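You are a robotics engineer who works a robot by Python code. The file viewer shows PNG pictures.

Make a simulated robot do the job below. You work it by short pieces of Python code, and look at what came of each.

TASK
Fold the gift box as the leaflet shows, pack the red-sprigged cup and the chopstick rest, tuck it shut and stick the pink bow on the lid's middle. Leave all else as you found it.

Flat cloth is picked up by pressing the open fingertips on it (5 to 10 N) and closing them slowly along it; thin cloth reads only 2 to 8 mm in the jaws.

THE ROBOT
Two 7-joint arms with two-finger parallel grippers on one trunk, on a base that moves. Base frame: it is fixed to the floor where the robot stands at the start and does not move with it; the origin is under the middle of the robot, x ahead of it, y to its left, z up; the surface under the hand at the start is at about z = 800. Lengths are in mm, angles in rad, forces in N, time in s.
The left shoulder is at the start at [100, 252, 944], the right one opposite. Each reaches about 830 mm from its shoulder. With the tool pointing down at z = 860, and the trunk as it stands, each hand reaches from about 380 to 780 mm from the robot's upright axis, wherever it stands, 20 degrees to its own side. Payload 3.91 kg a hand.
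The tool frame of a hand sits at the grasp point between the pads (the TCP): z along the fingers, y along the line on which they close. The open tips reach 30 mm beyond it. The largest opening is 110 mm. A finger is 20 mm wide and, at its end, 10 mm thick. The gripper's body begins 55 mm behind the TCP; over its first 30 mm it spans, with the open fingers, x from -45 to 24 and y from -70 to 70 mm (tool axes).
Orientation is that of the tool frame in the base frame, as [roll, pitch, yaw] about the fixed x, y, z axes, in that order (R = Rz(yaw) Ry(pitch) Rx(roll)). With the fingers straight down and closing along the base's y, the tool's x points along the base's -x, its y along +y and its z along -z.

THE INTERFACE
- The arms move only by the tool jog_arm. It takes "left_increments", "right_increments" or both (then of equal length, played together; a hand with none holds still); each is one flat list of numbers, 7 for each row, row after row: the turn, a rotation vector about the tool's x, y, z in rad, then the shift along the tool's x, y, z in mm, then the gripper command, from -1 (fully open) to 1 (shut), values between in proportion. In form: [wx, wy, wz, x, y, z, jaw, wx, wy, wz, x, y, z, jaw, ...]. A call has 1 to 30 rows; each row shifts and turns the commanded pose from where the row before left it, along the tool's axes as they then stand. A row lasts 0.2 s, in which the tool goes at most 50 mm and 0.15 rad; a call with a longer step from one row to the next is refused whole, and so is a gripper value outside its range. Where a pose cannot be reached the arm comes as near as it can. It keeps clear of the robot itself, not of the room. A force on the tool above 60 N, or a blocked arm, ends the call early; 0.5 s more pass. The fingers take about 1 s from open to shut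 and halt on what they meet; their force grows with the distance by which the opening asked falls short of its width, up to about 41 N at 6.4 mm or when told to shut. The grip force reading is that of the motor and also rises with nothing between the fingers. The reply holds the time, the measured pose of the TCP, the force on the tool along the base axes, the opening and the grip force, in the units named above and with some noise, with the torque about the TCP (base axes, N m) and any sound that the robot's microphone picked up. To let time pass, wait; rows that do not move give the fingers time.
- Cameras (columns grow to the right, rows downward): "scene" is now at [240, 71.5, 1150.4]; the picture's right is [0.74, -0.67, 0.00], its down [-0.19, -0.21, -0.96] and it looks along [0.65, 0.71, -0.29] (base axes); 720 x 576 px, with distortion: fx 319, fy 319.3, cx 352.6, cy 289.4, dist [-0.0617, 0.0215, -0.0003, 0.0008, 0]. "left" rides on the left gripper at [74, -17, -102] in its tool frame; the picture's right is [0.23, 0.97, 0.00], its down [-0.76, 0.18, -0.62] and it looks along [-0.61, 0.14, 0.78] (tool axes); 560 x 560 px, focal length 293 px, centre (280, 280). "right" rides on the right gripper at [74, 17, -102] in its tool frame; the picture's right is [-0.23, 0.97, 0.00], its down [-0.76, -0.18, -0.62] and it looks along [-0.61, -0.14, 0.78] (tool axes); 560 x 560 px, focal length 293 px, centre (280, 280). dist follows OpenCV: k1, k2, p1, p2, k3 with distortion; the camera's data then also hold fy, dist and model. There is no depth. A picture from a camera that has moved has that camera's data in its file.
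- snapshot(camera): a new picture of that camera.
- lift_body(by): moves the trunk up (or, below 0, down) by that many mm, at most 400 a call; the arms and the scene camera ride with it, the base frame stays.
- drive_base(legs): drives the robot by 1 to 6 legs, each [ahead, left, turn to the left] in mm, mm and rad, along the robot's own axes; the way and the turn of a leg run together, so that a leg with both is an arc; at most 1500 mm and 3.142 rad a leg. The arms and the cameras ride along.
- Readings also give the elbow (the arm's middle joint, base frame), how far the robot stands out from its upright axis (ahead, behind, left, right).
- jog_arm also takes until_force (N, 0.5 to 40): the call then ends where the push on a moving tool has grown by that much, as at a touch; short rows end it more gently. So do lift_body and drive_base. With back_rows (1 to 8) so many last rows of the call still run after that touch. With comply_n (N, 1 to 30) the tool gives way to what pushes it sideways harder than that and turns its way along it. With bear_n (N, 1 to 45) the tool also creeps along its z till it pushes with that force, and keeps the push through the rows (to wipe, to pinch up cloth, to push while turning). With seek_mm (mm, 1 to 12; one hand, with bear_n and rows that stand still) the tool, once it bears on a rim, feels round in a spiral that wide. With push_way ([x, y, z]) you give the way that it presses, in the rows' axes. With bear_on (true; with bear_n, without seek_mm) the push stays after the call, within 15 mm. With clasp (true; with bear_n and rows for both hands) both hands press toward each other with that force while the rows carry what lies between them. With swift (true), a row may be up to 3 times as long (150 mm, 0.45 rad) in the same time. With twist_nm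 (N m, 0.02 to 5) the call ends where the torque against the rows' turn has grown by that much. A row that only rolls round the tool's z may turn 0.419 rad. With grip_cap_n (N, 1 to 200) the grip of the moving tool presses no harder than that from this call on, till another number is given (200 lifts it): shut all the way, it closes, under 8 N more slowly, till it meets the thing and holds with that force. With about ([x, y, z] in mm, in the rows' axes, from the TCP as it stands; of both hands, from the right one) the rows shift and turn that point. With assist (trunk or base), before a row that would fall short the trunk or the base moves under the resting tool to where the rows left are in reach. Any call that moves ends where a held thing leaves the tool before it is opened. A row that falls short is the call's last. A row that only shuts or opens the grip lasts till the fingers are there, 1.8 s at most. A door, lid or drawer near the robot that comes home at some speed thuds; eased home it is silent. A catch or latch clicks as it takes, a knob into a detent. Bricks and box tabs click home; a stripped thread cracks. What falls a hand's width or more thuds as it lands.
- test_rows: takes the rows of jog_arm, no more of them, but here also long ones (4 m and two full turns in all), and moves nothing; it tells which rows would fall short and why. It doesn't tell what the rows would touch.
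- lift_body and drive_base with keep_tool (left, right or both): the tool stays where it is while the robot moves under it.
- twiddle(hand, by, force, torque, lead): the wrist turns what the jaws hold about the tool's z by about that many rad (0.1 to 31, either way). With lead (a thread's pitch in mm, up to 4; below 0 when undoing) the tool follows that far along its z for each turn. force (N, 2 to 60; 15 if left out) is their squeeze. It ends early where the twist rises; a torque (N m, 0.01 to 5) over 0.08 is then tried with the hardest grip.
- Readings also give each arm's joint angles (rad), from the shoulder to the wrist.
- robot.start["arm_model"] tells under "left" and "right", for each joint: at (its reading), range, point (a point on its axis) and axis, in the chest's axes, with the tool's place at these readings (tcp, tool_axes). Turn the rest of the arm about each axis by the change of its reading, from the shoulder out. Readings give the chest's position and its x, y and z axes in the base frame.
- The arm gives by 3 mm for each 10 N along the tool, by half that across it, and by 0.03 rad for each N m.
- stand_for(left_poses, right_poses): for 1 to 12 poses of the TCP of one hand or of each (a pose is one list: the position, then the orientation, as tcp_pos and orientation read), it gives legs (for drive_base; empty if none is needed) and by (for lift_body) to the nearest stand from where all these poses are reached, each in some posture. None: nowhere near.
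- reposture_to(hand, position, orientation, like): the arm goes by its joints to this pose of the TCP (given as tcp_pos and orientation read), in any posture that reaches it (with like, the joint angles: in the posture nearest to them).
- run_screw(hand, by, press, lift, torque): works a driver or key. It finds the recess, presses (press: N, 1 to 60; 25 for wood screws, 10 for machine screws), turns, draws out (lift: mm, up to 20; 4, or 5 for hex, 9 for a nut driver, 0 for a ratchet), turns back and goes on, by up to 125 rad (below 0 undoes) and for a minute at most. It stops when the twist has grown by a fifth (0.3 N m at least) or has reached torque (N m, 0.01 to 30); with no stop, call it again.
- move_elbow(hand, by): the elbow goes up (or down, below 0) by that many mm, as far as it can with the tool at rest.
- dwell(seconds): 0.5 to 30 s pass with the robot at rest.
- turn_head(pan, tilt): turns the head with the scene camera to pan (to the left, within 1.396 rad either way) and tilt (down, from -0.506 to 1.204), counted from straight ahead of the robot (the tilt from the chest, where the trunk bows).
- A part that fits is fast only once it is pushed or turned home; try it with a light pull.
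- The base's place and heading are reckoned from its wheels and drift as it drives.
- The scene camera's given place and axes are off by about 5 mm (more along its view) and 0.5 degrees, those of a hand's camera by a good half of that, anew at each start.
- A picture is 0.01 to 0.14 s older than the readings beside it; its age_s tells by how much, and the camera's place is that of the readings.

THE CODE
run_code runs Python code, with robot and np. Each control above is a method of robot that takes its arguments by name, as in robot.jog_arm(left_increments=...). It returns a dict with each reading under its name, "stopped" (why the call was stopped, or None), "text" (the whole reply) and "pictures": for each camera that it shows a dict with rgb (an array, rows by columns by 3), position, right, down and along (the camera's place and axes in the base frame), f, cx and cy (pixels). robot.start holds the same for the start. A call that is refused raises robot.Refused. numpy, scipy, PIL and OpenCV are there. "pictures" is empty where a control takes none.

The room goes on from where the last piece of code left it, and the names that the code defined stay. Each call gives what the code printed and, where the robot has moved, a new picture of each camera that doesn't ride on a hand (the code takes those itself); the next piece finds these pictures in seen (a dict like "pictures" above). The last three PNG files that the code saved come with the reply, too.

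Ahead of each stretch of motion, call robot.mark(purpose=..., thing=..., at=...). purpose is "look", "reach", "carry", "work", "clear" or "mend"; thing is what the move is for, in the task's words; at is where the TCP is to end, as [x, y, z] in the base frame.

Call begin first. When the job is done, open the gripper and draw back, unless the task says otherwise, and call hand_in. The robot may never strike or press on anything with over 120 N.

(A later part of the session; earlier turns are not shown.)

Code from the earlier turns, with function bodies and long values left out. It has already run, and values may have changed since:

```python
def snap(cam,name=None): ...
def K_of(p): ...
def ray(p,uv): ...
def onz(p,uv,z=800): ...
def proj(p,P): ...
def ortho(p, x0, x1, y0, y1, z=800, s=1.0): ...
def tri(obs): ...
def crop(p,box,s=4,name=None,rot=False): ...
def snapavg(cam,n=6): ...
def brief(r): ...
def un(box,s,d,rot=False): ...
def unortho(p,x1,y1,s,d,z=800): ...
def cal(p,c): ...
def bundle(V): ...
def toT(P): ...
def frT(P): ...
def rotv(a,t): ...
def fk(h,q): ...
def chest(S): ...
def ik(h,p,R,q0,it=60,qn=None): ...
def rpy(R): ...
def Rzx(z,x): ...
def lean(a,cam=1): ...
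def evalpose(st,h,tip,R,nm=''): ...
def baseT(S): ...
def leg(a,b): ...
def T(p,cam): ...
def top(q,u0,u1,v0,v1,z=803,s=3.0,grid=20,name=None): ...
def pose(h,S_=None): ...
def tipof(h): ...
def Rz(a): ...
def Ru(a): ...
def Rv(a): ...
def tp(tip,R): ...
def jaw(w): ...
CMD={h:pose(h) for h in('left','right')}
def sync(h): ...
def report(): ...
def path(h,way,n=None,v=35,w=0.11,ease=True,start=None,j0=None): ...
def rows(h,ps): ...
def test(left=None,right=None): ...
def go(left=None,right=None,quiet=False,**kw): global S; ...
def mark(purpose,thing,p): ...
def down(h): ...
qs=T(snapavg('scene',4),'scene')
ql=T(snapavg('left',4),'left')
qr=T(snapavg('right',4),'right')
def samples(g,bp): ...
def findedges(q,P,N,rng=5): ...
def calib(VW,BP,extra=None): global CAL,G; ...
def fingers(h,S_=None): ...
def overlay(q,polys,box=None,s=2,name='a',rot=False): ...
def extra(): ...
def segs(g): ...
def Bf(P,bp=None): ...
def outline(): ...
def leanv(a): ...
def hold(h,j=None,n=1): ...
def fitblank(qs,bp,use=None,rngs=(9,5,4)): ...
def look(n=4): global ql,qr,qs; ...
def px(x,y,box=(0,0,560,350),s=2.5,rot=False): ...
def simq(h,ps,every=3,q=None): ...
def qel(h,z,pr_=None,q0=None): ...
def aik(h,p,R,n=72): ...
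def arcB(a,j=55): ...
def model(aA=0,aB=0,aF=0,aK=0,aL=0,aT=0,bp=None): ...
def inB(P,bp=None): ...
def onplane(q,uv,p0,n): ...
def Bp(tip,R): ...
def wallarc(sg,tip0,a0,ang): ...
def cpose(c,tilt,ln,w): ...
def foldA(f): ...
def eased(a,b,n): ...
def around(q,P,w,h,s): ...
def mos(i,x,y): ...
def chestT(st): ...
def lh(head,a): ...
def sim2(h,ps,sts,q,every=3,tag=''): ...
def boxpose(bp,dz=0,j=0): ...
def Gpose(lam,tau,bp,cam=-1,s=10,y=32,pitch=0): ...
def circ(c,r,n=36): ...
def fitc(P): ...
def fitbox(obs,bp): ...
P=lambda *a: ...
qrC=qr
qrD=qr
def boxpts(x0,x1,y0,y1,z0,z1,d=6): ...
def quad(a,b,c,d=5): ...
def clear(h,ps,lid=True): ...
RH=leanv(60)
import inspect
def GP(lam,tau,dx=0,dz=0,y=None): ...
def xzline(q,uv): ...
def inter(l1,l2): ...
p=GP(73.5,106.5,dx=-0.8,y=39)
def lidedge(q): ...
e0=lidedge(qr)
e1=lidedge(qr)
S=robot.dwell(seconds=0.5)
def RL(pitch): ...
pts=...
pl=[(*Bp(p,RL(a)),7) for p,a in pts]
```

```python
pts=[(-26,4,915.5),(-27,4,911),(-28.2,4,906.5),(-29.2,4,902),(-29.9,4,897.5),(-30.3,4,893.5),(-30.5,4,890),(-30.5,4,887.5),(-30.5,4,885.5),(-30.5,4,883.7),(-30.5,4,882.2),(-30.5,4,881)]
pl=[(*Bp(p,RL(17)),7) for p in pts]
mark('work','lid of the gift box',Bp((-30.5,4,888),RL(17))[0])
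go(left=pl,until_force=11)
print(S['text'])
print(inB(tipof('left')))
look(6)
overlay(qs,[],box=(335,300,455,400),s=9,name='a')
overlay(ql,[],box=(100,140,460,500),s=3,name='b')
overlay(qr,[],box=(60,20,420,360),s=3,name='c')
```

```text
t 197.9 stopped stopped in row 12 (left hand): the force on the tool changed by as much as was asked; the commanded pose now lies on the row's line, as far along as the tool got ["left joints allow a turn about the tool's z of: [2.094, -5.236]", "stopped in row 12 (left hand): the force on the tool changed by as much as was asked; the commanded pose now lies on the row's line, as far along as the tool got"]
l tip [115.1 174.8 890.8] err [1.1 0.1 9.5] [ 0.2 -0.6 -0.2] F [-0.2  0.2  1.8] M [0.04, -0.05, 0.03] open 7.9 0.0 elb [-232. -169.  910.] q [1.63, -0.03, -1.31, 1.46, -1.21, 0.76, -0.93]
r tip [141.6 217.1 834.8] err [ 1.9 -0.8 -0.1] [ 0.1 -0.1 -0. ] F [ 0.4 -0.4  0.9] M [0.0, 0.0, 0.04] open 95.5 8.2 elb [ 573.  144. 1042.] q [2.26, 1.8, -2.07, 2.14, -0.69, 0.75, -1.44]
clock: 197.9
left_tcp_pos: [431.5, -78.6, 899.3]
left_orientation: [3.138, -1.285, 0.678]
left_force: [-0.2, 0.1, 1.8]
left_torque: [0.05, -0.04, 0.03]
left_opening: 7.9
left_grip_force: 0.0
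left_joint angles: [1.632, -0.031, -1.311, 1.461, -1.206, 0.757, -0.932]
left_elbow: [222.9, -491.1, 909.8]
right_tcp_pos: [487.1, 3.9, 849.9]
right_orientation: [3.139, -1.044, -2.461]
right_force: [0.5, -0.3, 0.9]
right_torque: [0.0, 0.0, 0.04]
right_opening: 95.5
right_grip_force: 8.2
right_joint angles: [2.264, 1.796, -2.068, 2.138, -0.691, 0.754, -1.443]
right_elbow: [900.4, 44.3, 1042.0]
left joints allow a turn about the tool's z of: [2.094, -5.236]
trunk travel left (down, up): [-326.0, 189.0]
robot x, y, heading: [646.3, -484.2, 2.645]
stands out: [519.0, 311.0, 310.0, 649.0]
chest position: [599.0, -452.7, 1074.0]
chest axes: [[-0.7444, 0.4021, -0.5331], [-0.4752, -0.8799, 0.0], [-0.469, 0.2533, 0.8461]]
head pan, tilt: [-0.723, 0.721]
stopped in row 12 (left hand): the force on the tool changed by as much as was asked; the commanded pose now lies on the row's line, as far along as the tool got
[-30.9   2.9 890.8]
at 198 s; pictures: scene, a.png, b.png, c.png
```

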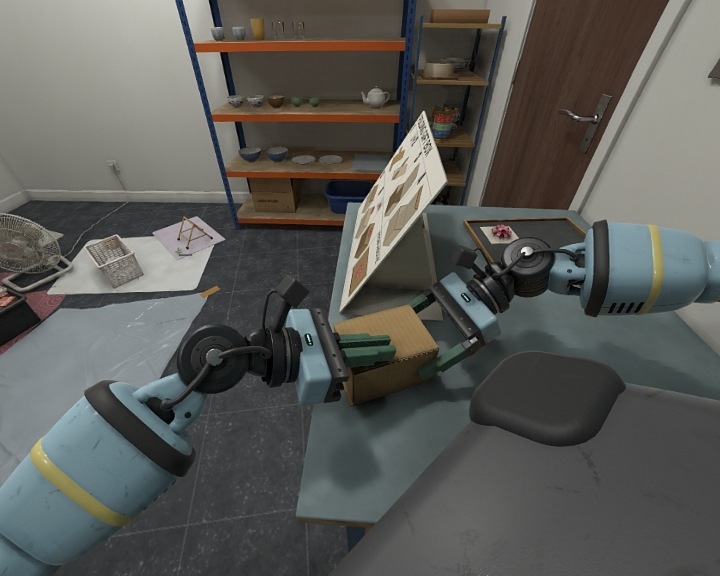

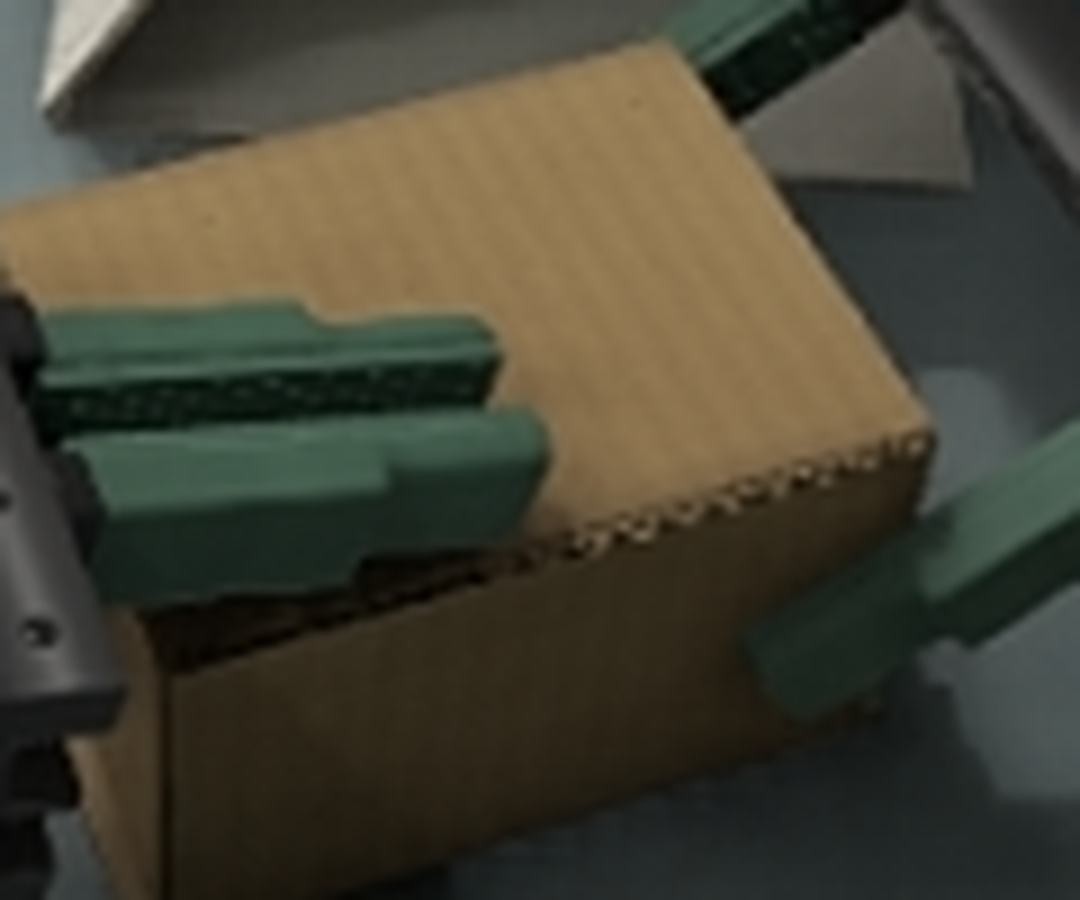

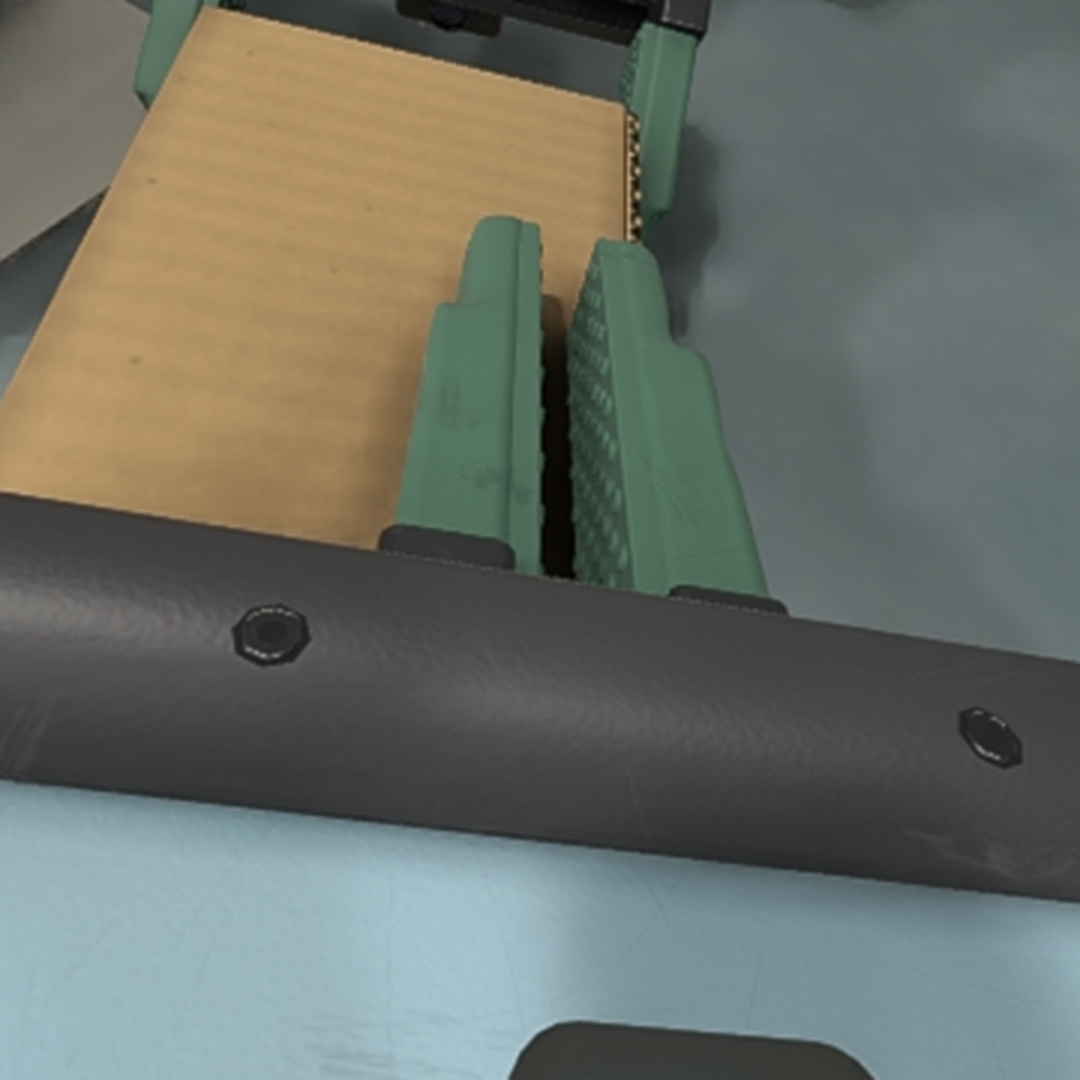

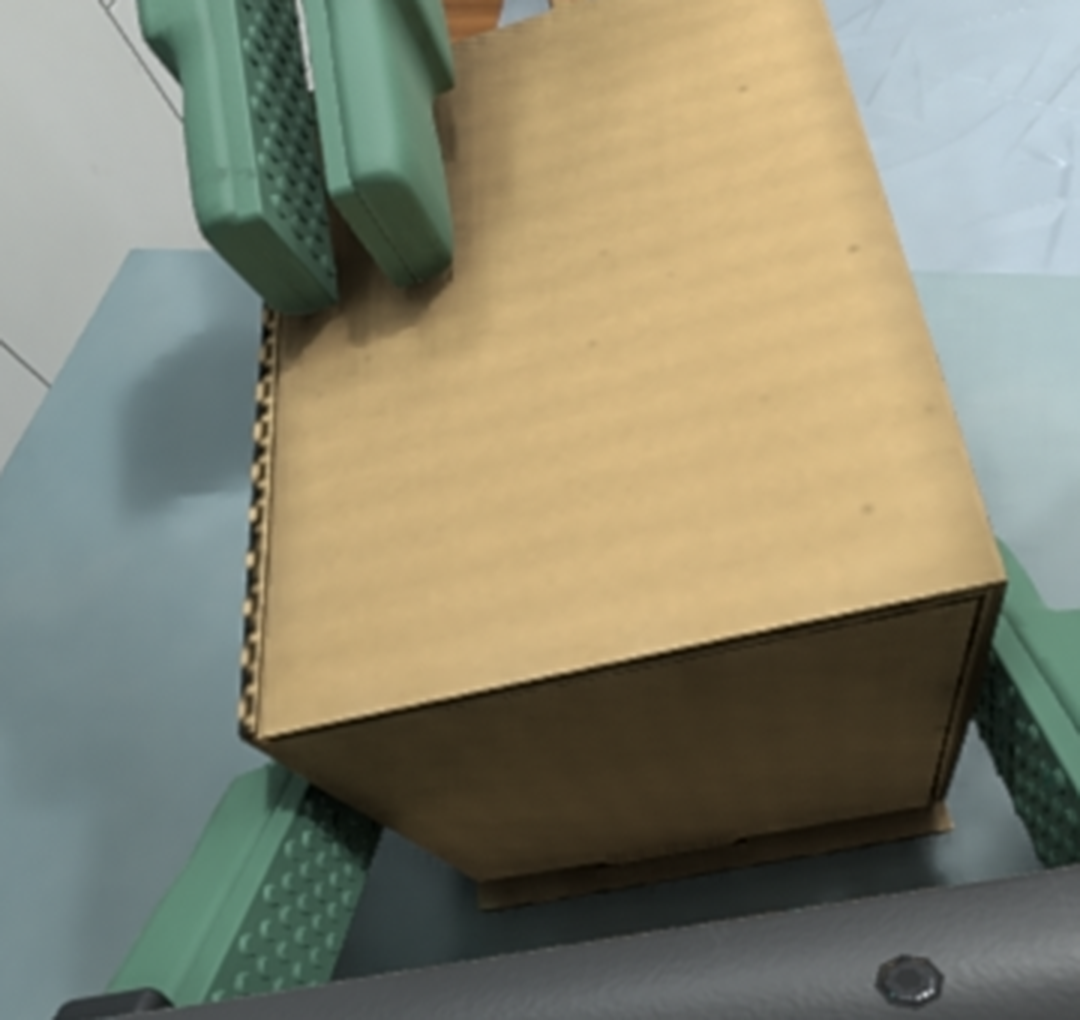

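```python
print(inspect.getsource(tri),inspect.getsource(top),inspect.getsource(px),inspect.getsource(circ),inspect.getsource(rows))
look(10)
overlay(qs,[],box=(455,205,545,265),s=12,name='a')
overlay(qrC,[],box=(390,120,520,230),s=8,name='b',rot=True)
overlay(qrD,[],box=(410,120,560,250),s=7,name='c',rot=True)
print(qrC['position'],qrD['position'],qs['position'])
```

```text
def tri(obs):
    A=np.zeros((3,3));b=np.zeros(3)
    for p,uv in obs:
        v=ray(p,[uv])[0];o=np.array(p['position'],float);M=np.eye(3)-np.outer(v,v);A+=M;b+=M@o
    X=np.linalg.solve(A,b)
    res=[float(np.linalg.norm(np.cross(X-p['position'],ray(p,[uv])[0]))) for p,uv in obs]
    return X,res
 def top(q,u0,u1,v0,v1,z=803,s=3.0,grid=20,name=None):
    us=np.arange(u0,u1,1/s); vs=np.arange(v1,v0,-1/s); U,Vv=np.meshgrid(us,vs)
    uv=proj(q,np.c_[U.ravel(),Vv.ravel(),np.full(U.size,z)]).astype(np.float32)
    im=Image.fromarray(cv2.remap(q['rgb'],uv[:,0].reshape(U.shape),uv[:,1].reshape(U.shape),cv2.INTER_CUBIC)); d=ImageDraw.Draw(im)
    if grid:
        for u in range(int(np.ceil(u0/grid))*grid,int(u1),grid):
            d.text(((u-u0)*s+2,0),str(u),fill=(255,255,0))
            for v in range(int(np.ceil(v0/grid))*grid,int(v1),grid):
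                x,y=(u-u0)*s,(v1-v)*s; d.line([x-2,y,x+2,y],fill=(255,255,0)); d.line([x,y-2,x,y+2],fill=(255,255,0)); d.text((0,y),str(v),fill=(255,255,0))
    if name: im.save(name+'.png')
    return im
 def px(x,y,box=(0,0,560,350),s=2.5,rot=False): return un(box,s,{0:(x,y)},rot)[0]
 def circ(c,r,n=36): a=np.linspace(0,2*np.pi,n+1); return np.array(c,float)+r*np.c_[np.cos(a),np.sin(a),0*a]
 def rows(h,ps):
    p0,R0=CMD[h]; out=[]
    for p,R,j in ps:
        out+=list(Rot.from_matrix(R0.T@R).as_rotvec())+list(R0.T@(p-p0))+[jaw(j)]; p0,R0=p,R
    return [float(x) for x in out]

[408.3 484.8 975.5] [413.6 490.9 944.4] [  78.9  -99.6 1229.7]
at 198 s; pictures: a.png, b.png, c.png
```

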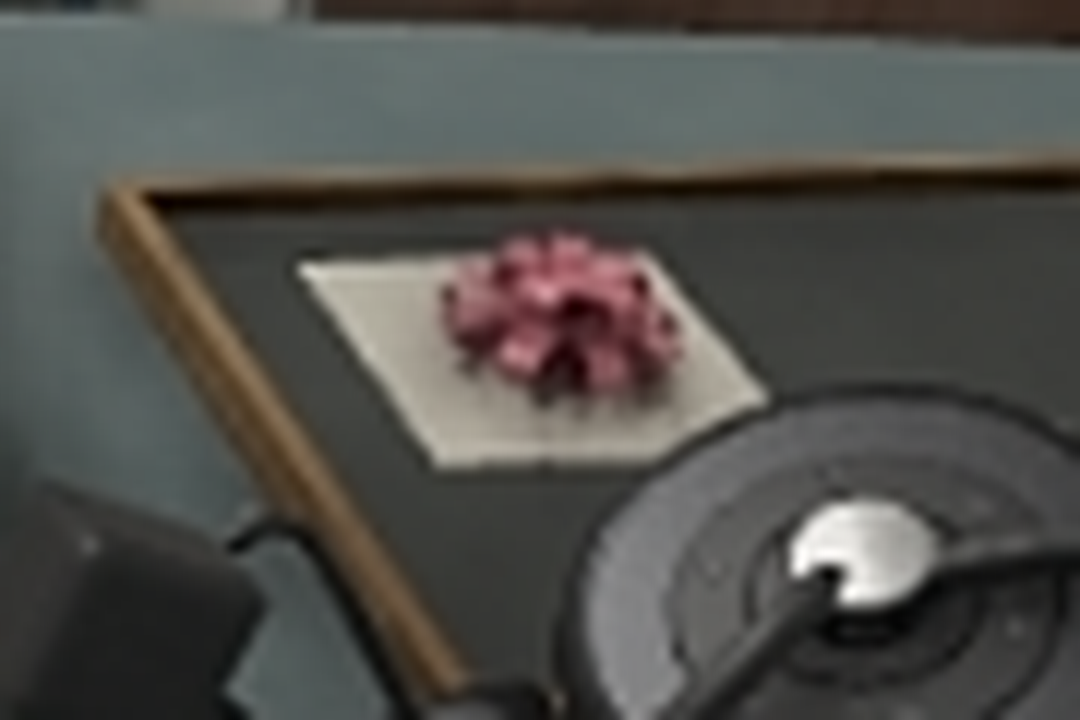

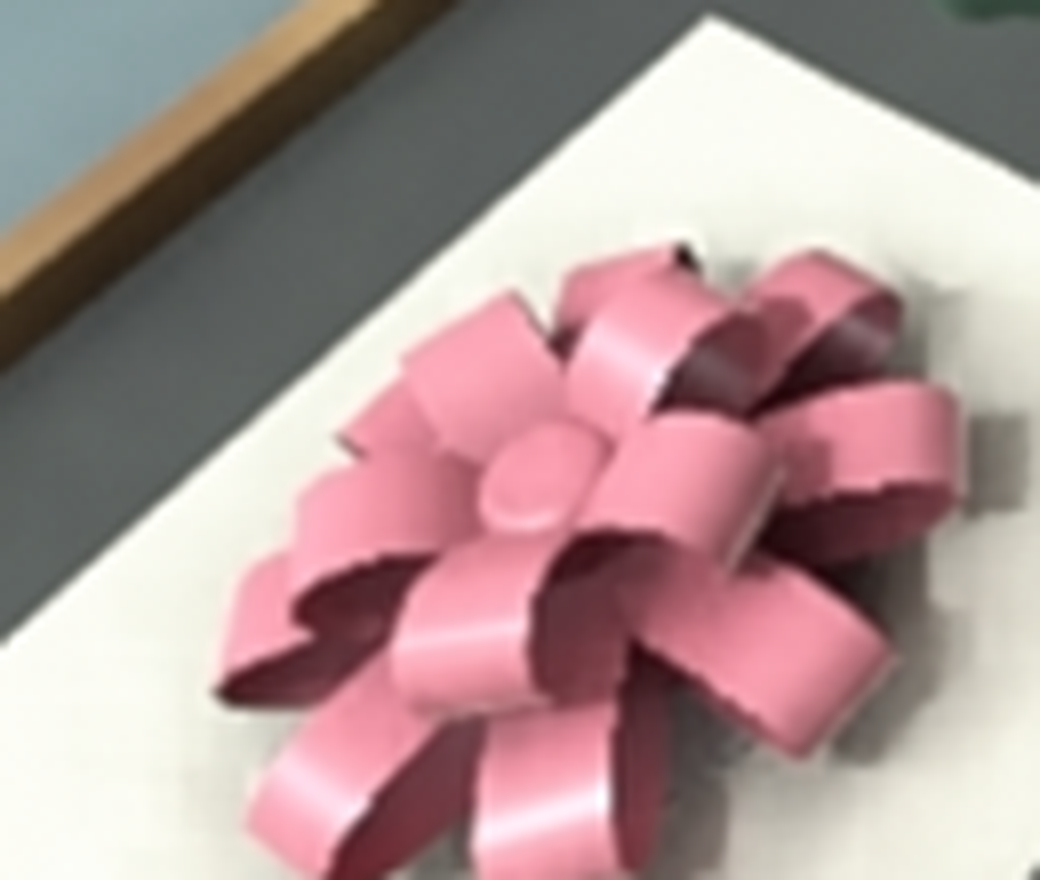

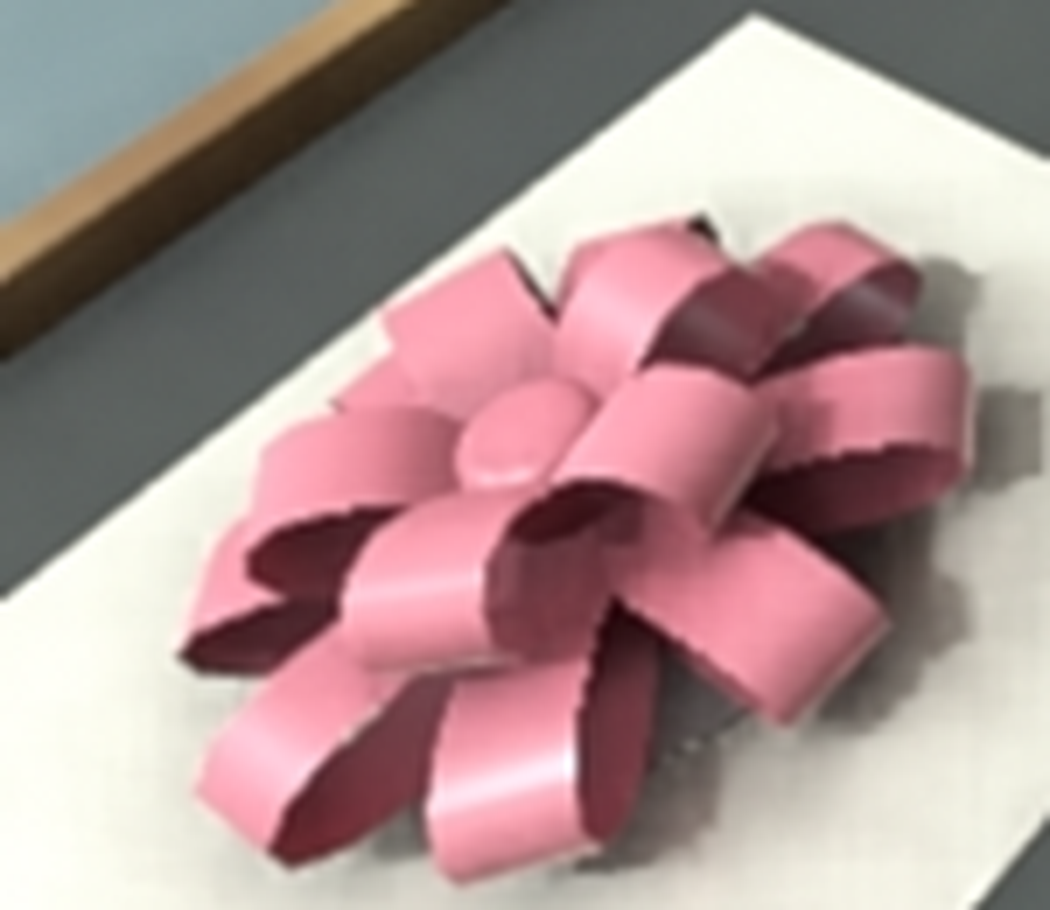

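```python
bC=(390,120,520,230);bD=(410,120,560,250);bS=(455,205,545,265)
def t2(c,d,s=None):
    o=[(qrC,px(*c,bC,8,True)),(qrD,px(*d,bD,7,True))]+([(qs,px(*s,bS,12))] if s else []); X,r=tri(o); return X.round(1),np.round(r,2)
print('knob',t2((543,475),(527,432)))
print('paper corner',t2((710,14),(755,12)), onz(qs,px(437,468,bS,12),806), onz(qs,px(297,263,bS,12),806))
for c,d in [((893,655),(888,625)),((800,757),(783,722)),((215,692),(180,655)),((515,290),(503,248)),((403,362),(383,320)),((335,438),(330,404)),((683,243),(700,214)),((248,822),(197,790))]: print(t2(c,d))
a=top(qrC,360,470,570,680,z=815,s=8); b=top(qrC,360,470,570,680,z=806,s=8)
a.save('a.png'); b.save('b.png'); top(qs,340,500,480,720,z=806,s=4,name='c')
```

```text
knob (array([416.6, 614.6, 826.5]), array([0.1, 0.1]))
paper corner (array([452.2, 662.2, 806.5]), array([0.4, 0.4])) [[379.3 570.9 806. ]] [[370.8 652.3 806. ]]
(array([423.3, 589.4, 817.5]), array([0.3, 0.3]))
(array([415.6, 587. , 820.4]), array([0.1, 0.1]))
(array([395.4, 625.5, 818.7]), array([0.1, 0.1]))
(array([423. , 625.3, 831.4]), array([0.3, 0.3]))
(array([415.4, 627.9, 830. ]), array([0.3, 0.3]))
(array([409.8, 637.7, 818.2]), array([0.2, 0.2]))
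(array([434.2, 630. , 819.2]), array([0.2, 0.2]))
(array([392.5, 614.3, 819.4]), array([0.1, 0.1]))
at 198 s; pictures: a.png, b.png, c.png
```

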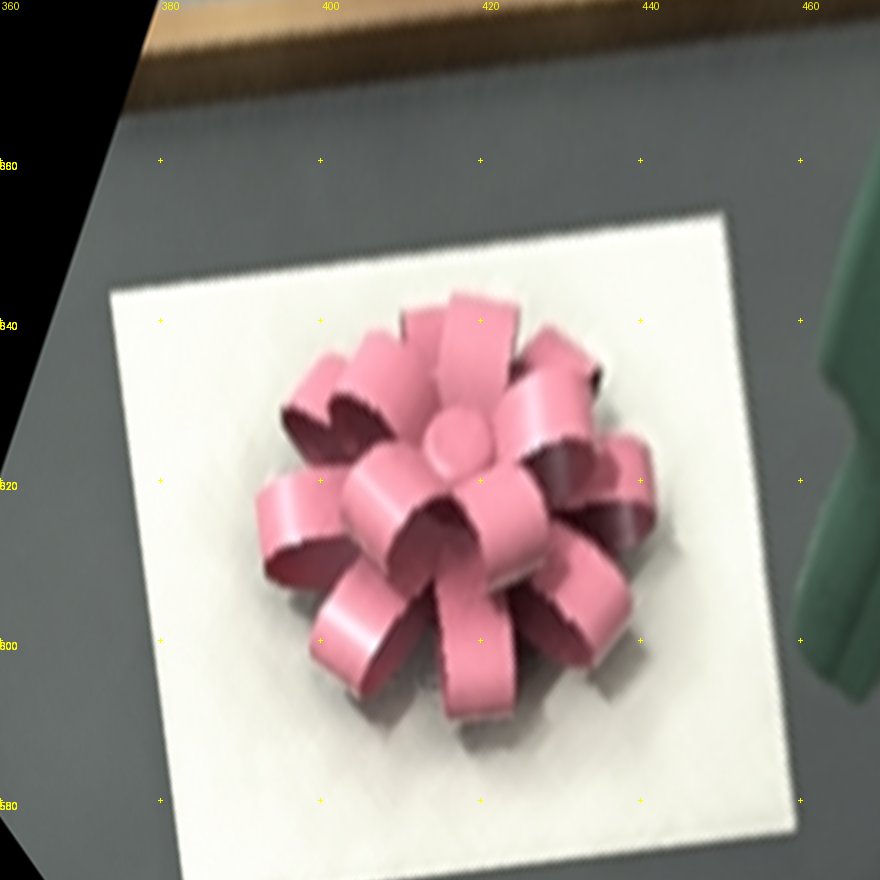

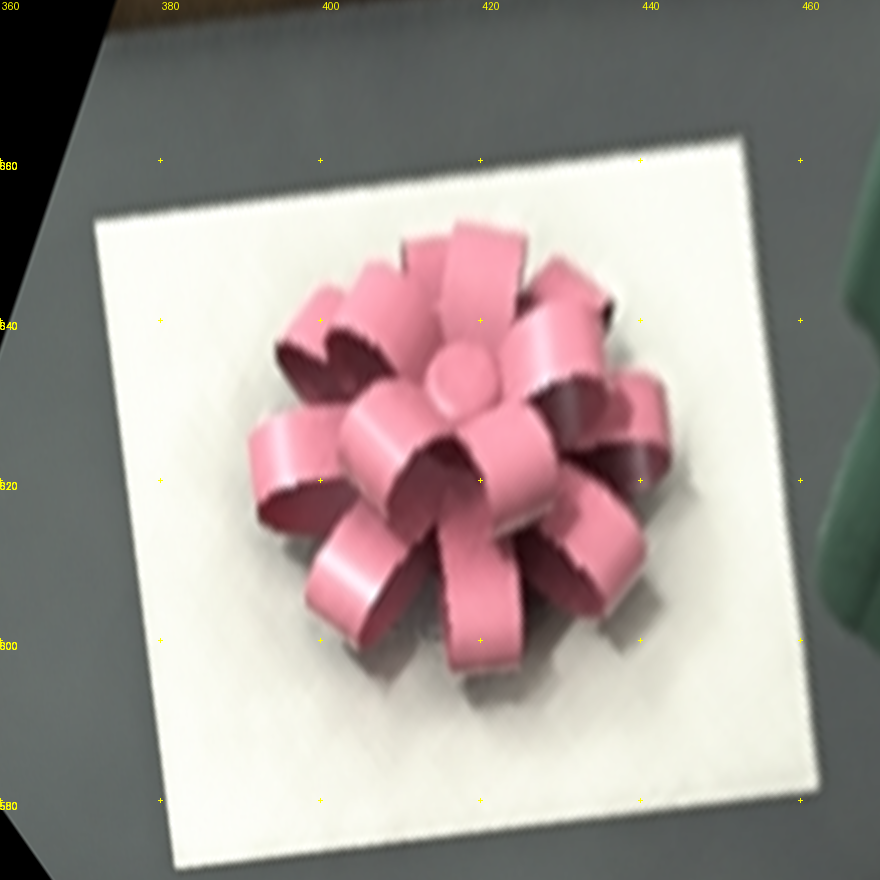

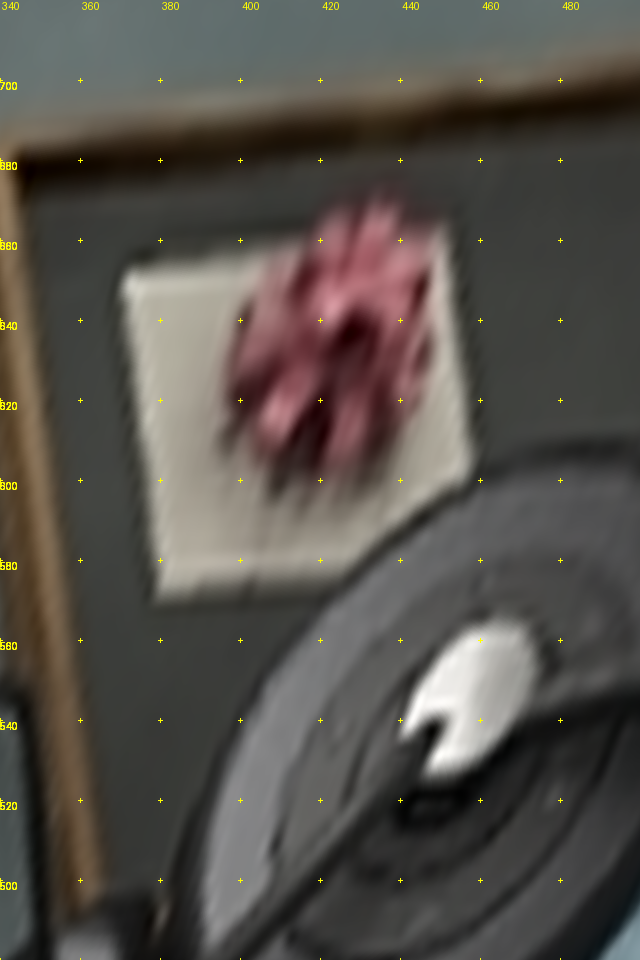

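```python
BOW=np.array([417,616.5]); RB=lh(277,20)
way=[(*Bp([0,-84,848],RH),110),(*Bp([-8,-135,870],Rz(15)@leanv(48)),105),(*Bp([-22,-172,893],Rz(48)@leanv(18)),95),(*tp([355,335,900],lh(265,0)),85),(*tp([408,480,890],lh(273,13)),78),(*tp([417,580,862],lh(277,19)),76),(*tp([417.5,607,845],RB),76)]
pr=path('right',way,v=36,w=0.112,j0=110); print(len(pr))
test(right=pr); q=simq('right',pr,2); clear('right',pr,lid=False)
g=tp([417,618.5,813],RB); q=simq('right',[(*g,76)],1,q=q)
RP=lh(262,20)
way2=[(*tp([417,612,850],RB),0),(*tp([405,500,900],lh(274,17)),0),(*tp([350,330,915],lh(268,8)),0),(*tp([270,250,918],lh(264,8)),0),(*tp([160,212,915],lh(262,16)),0),(*tp(Bf([1,0,903]),RP),0)]
p2=path('right',way2,start=g,j0=0); print(len(p2)); simq('right',p2,2,q=q); clear('right',[(p,R,45) for p,R,_ in p2],lid=False)
```

```text
23
test: every row is in reach
0 [2.27, 1.85, -2.05, 2.1, -0.68, 0.84, -1.47] 0.0 E [ 583.  132. 1041.] W [339. 298. 952.]
2 [2.27, 1.89, -1.96, 2.04, -0.71, 1.04, -1.47] 0.0 E [ 591.  120. 1041.] W [363. 318. 974.]
4 [2.27, 1.87, -1.85, 1.98, -0.79, 1.26, -1.46] 0.0 E [ 586.  128. 1046.] W [ 366.  340. 1008.]
6 [2.28, 1.83, -1.76, 1.98, -0.91, 1.42, -1.48] 0.0 E [ 580.  138. 1049.] W [ 351.  345. 1039.]
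8 [2.29, 1.79, -1.68, 2.03, -1.04, 1.56, -1.52] 0.0 E [ 572.  149. 1053.] W [ 327.  336. 1070.]
10 [2.31, 1.75, -1.62, 2.1, -1.18, 1.7, -1.58] 0.0 E [ 564.  159. 1057.] W [ 303.  317. 1097.]
12 [2.33, 1.79, -1.57, 2.05, -1.38, 1.79, -1.87] 0.0 E [ 573.  148. 1054.] W [ 328.  326. 1114.]
14 [2.34, 1.82, -1.56, 1.93, -1.58, 1.75, -2.2] 0.0 E [ 579.  140. 1052.] W [ 365.  353. 1118.]
16 [2.33, 1.77, -1.59, 1.7, -1.69, 1.62, -2.46] 0.0 E [ 568.  154. 1056.] W [ 394.  404. 1110.]
18 [2.32, 1.69, -1.63, 1.47, -1.72, 1.47, -2.66] 0.0 E [ 550.  175. 1060.] W [ 414.  450. 1096.]
20 [2.29, 1.57, -1.68, 1.21, -1.68, 1.31, -2.82] 0.0 E [ 522.  202. 1065.] W [ 423.  494. 1077.]
22 [2.22, 1.43, -1.73, 0.94, -1.58, 1.18, -2.97] 0.0 E [ 484.  229. 1065.] W [ 427.  532. 1052.]
right leaflet [37, 39, 44, 50, 56, 62, 62, 61, 64, 59, 53, 61, 79, 102, 118, 130, 142, 152, 152, 149, 148, 145, 140] 
  box [8, 19, 26, 35, 44, 49, 49, 51, 53, 56, 60, 82, 118, 151, 181, 212, 243, 269, 281, 292, 304, 315, 324] 
  table 32
0 [1.97, 1.37, -1.52, 0.84, -1.57, 1.12, -3.0] 0.008 E [ 469.  238. 1050.] W [ 426.  544. 1020.]
18
0 [2.03, 1.39, -1.51, 0.87, -1.61, 1.18, -3.0] 0.0 E [ 475.  235. 1056.] W [ 426.  540. 1044.]
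2 [2.09, 1.53, -1.49, 1.16, -1.69, 1.29, -2.83] 0.0 E [ 513.  209. 1064.] W [ 421.  504. 1075.]
4 [2.13, 1.68, -1.45, 1.47, -1.72, 1.42, -2.65] 0.0 E [ 550.  175. 1067.] W [ 412.  449. 1103.]
6 [2.15, 1.8, -1.42, 1.78, -1.7, 1.56, -2.42] 0.0 E [ 574.  146. 1067.] W [ 387.  386. 1119.]
8 [2.17, 1.87, -1.38, 2.06, -1.61, 1.68, -2.16] 0.0 E [ 589.  124. 1066.] W [ 357.  318. 1130.]
10 [2.18, 1.82, -1.35, 2.31, -1.54, 1.74, -1.82] 0.0 E [ 580.  138. 1067.] W [ 302.  254. 1135.]
12 [2.18, 1.63, -1.33, 2.45, -1.53, 1.78, -1.44] 0.0 E [ 538.  187. 1071.] W [ 237.  202. 1134.]
14 [2.17, 1.37, -1.34, 2.49, -1.58, 1.84, -1.14] 0.0 E [ 467.  239. 1074.] W [ 173.  164. 1128.]
16 [2.16, 1.14, -1.38, 2.45, -1.66, 1.89, -0.96] 0.0 E [ 397.  268. 1073.] W [ 120.  140. 1117.]
17 [2.15, 1.04, -1.41, 2.42, -1.71, 1.91, -0.91] 0.0 E [ 366.  275. 1072.] W [  95.  131. 1110.]
right leaflet [151, 156, 159, 157, 156, 148, 136, 123, 110, 89, 61, 51, 55, 58, 68, 82, 91, 96] 
  box [326, 321, 307, 294, 282, 266, 239, 213, 188, 157, 121, 87, 55, 36, 34, 32, 26, 20] 
  table 33
at 198 s; pictures: scene
```

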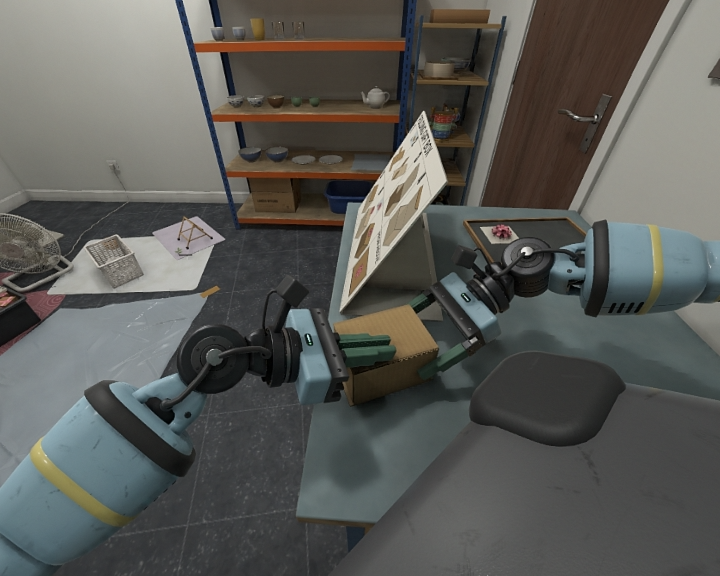

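```python
sync('left')
RB=lh(266,20)
way=[(*Bp([0,-84,848],RH),110),(*Bp([-8,-135,870],Rz(15)@leanv(48)),105),(*Bp([-22,-172,893],Rz(45)@leanv(18)),95),(*tp([355,335,900],lh(258,0)),85),(*tp([408,480,890],lh(263,13)),78),(*tp([415,580,864],lh(266,19)),76),(*tp([416.3,607,847],RB),76)]
pr=path('right',way,v=36,w=0.112,j0=110); print(len(pr))
pl=path('left',[(*Bp([-30.5,5,899],RL(17)),7),(*Bp([-30,25,904],RL(17)),7),(*Bp([-28,48,904],RL(17)),7)],n=6)
pl=hold('left',n=3)+pl; pl+= [pl[-1]]*(len(pr)-len(pl))
assert test(pl,pr)
mark('clear','gift box',CMD['right'][0])
go(right=hold('right',110,1))
mark('reach','pink bow',pr[-1][0])
go(pl,pr)
look(6)
m=model(90,90,90,90,90,90)
overlay(qs,[m['lid'],m['front']],box=(320,290,455,410),s=8,name='a')
overlay(ql,[],box=(40,100,460,400),s=2.5,name='b')
overlay(qr,fingers('right')+[circ([417,616.5,815],25),circ([417,616.5,826],4)],box=(100,60,460,360),s=3,name='c',rot=True)
```

```text
23
test: every row is in reach
t 198.4 stopped None ['left_mean force: [-0.18, 0.11, 2.58]', 'right_mean force: [-0.2, 0.23, -0.4]', "right joints allow a turn about the tool's z of: [4.712, -1.745]"]
l tip [113.3 174.4 889.5] err [-1.6 -0.5 -1.1] [0.1 0.5 0.3] F [-0.   0.3  2.8] M [0.02, -0.03, -0.01] open 7.9 0.0 elb [-234. -169.  916.] q [1.64, -0.03, -1.31, 1.46, -1.21, 0.76, -0.93]
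r tip [141.5 217.  835. ] err [ 1.7 -0.9  0.1] [ 0.1 -0.1  0. ] F [ 0.   0.1 -0.1] M [0.0, 0.01, 0.01] open 110.0 0.0 elb [ 573.  144. 1042.] q [2.26, 1.8, -2.07, 2.14, -0.69, 0.75, -1.44]
t 203.5 stopped None ["left joints allow a turn about the tool's z of: [2.094, -5.236]", "right joints allow a turn about the tool's z of: [5.585, -0.175]"]
l tip [ 71.4 161.2 903.9] err [-0.5  0.4  0.2] [-0.1  0.7  0.3] F [-0.2  0.3  0.6] M [0.0, 0.0, 0.01] open 7.9 0.0 elb [-258. -191.  918.] q [1.66, 0.07, -1.27, 1.53, -1.18, 0.81, -0.92]
r tip [417.9 605.2 848.5] err [ 1.6 -1.8  1.5] [ 0.1 -0.   0. ] F [ 0.5 -0.5 -0.2] M [-0.01, -0.01, 0.02] open 76.9 0.1 elb [ 484.  228. 1064.] q [2.14, 1.43, -1.61, 0.98, -1.7, 1.23, -2.72]
at 203 s; pictures: scene, a.png, b.png, c.png
```

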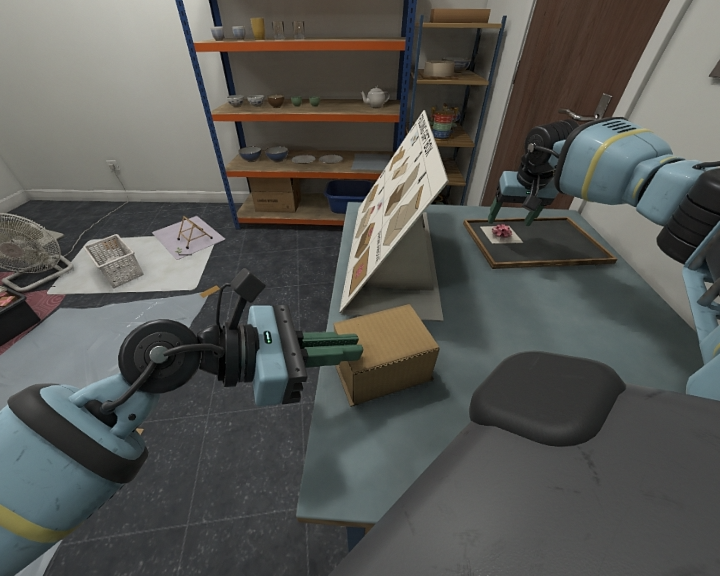

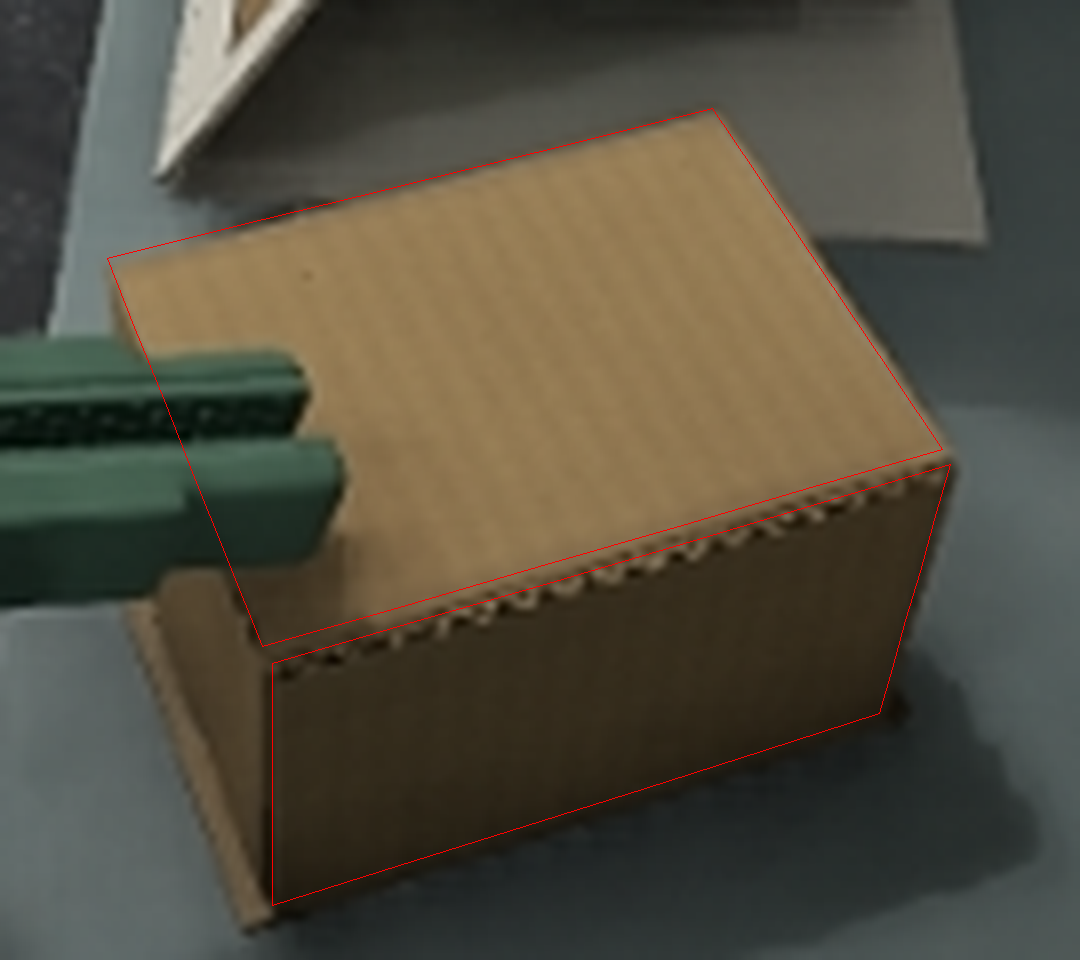

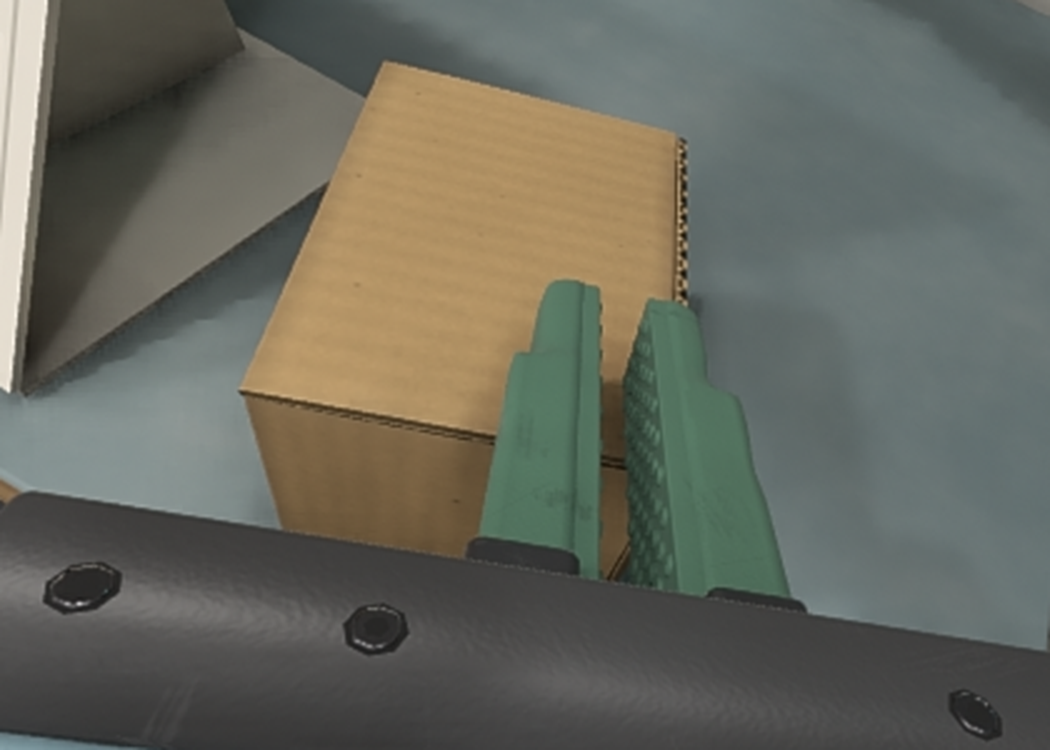

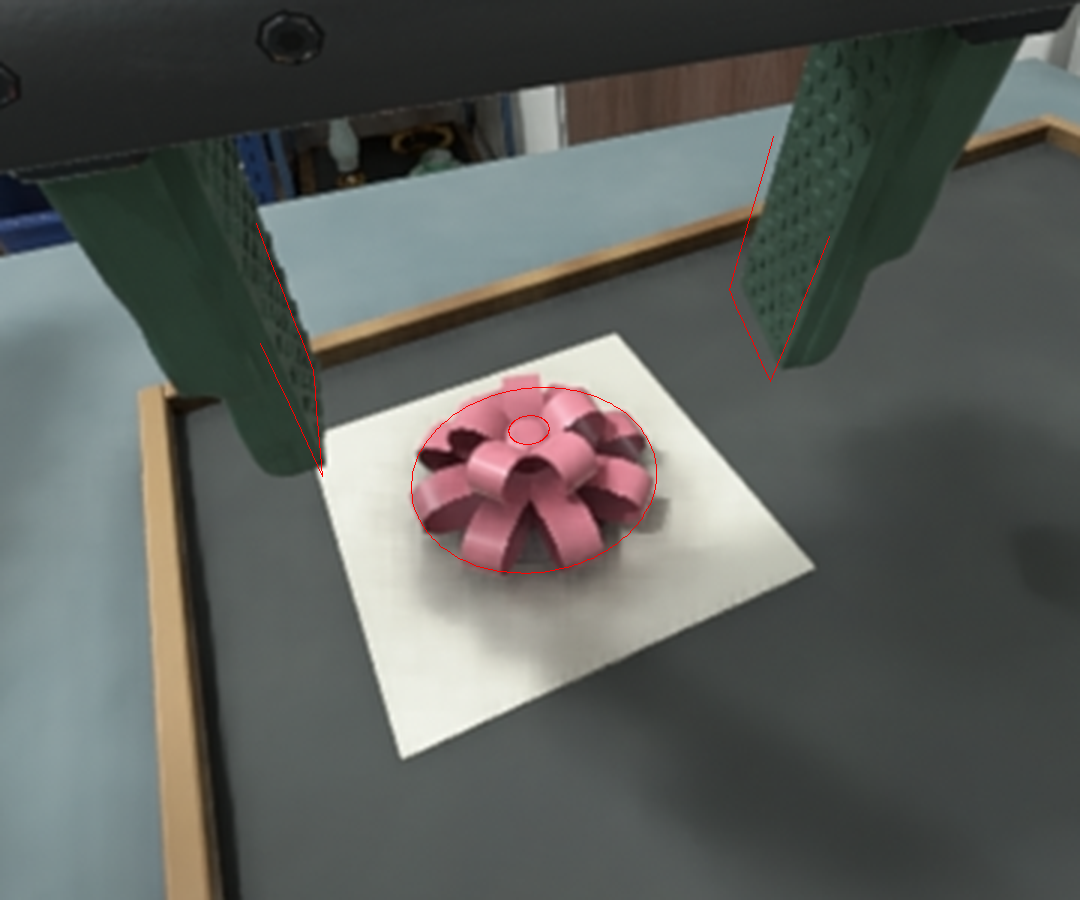

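```python
qrH=qr; qsH=qs
pr=path('right',[(*tp([414.2,619.3,812],RB),66)],n=5)
test(right=pr)
mark('reach','pink bow',pr[-1][0])
go(right=pr)
look(3); qrG0=qr
overlay(qr,fingers('right')+[circ([417,616.5,815],25),circ([417,616.5,826],4)],box=(100,60,460,360),s=3,name='a',rot=True)
if abs(S['right_force'][2])<3:
    go(right=hold('right',0,1),grip_cap_n=10)
look(6)
overlay(qs,[],box=(455,170,575,280),s=8,name='b')
overlay(qr,fingers('right')+[circ([417,616.5,815],25),circ([417,616.5,826],4)],box=(100,60,460,360),s=3,name='c',rot=True)
```

```text
test: every row is in reach
t 204.8 stopped None ["right joints allow a turn about the tool's z of: [5.76, -0.175]"]
l tip [ 71.5 161.  903.9] err [-0.4  0.2  0.2] [-0.1  0.7  0.3] F [-0.2 -0.4  0. ] M [-0.03, -0.0, -0.02] open 7.9 0.0 elb [-258. -191.  918.] q [1.66, 0.07, -1.27, 1.53, -1.18, 0.81, -0.92]
r tip [416.4 619.1 813.6] err [ 2.1 -0.3  1.6] [ 0.2 -0.2  0.1] F [-0.9 -0.   0.5] M [0.01, -0.01, 0.01] open 67.4 0.1 elb [ 460.  243. 1055.] q [2.12, 1.35, -1.72, 0.86, -1.6, 1.12, -2.76]
t 206.8 stopped None ['left_mean force: [-0.01, 0.0, 0.05]', 'right_mean force: [0.16, 0.16, -0.02]', "right joints allow a turn about the tool's z of: [5.76, -0.175]"]
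l tip [ 71.5 161.1 903.8] err [-0.4  0.3  0.1] [-0.2  0.7  0.2] F [-0.7 -0.4  0.2] M [-0.03, -0.04, -0.01] open 7.9 0.0 elb [-258. -191.  918.] q [1.66, 0.07, -1.27, 1.53, -1.18, 0.81, -0.92]
r tip [416.6 619.1 813.6] err [ 2.3 -0.3  1.6] [ 0.2 -0.2  0.1] F [ 0.5  0.3 -0.1] M [-0.0, -0.01, -0.04] open 44.7 6.1 elb [ 460.  243. 1055.] q [2.12, 1.36, -1.72, 0.86, -1.6, 1.12, -2.76]
at 207 s; pictures: scene, a.png, b.png, c.png
```

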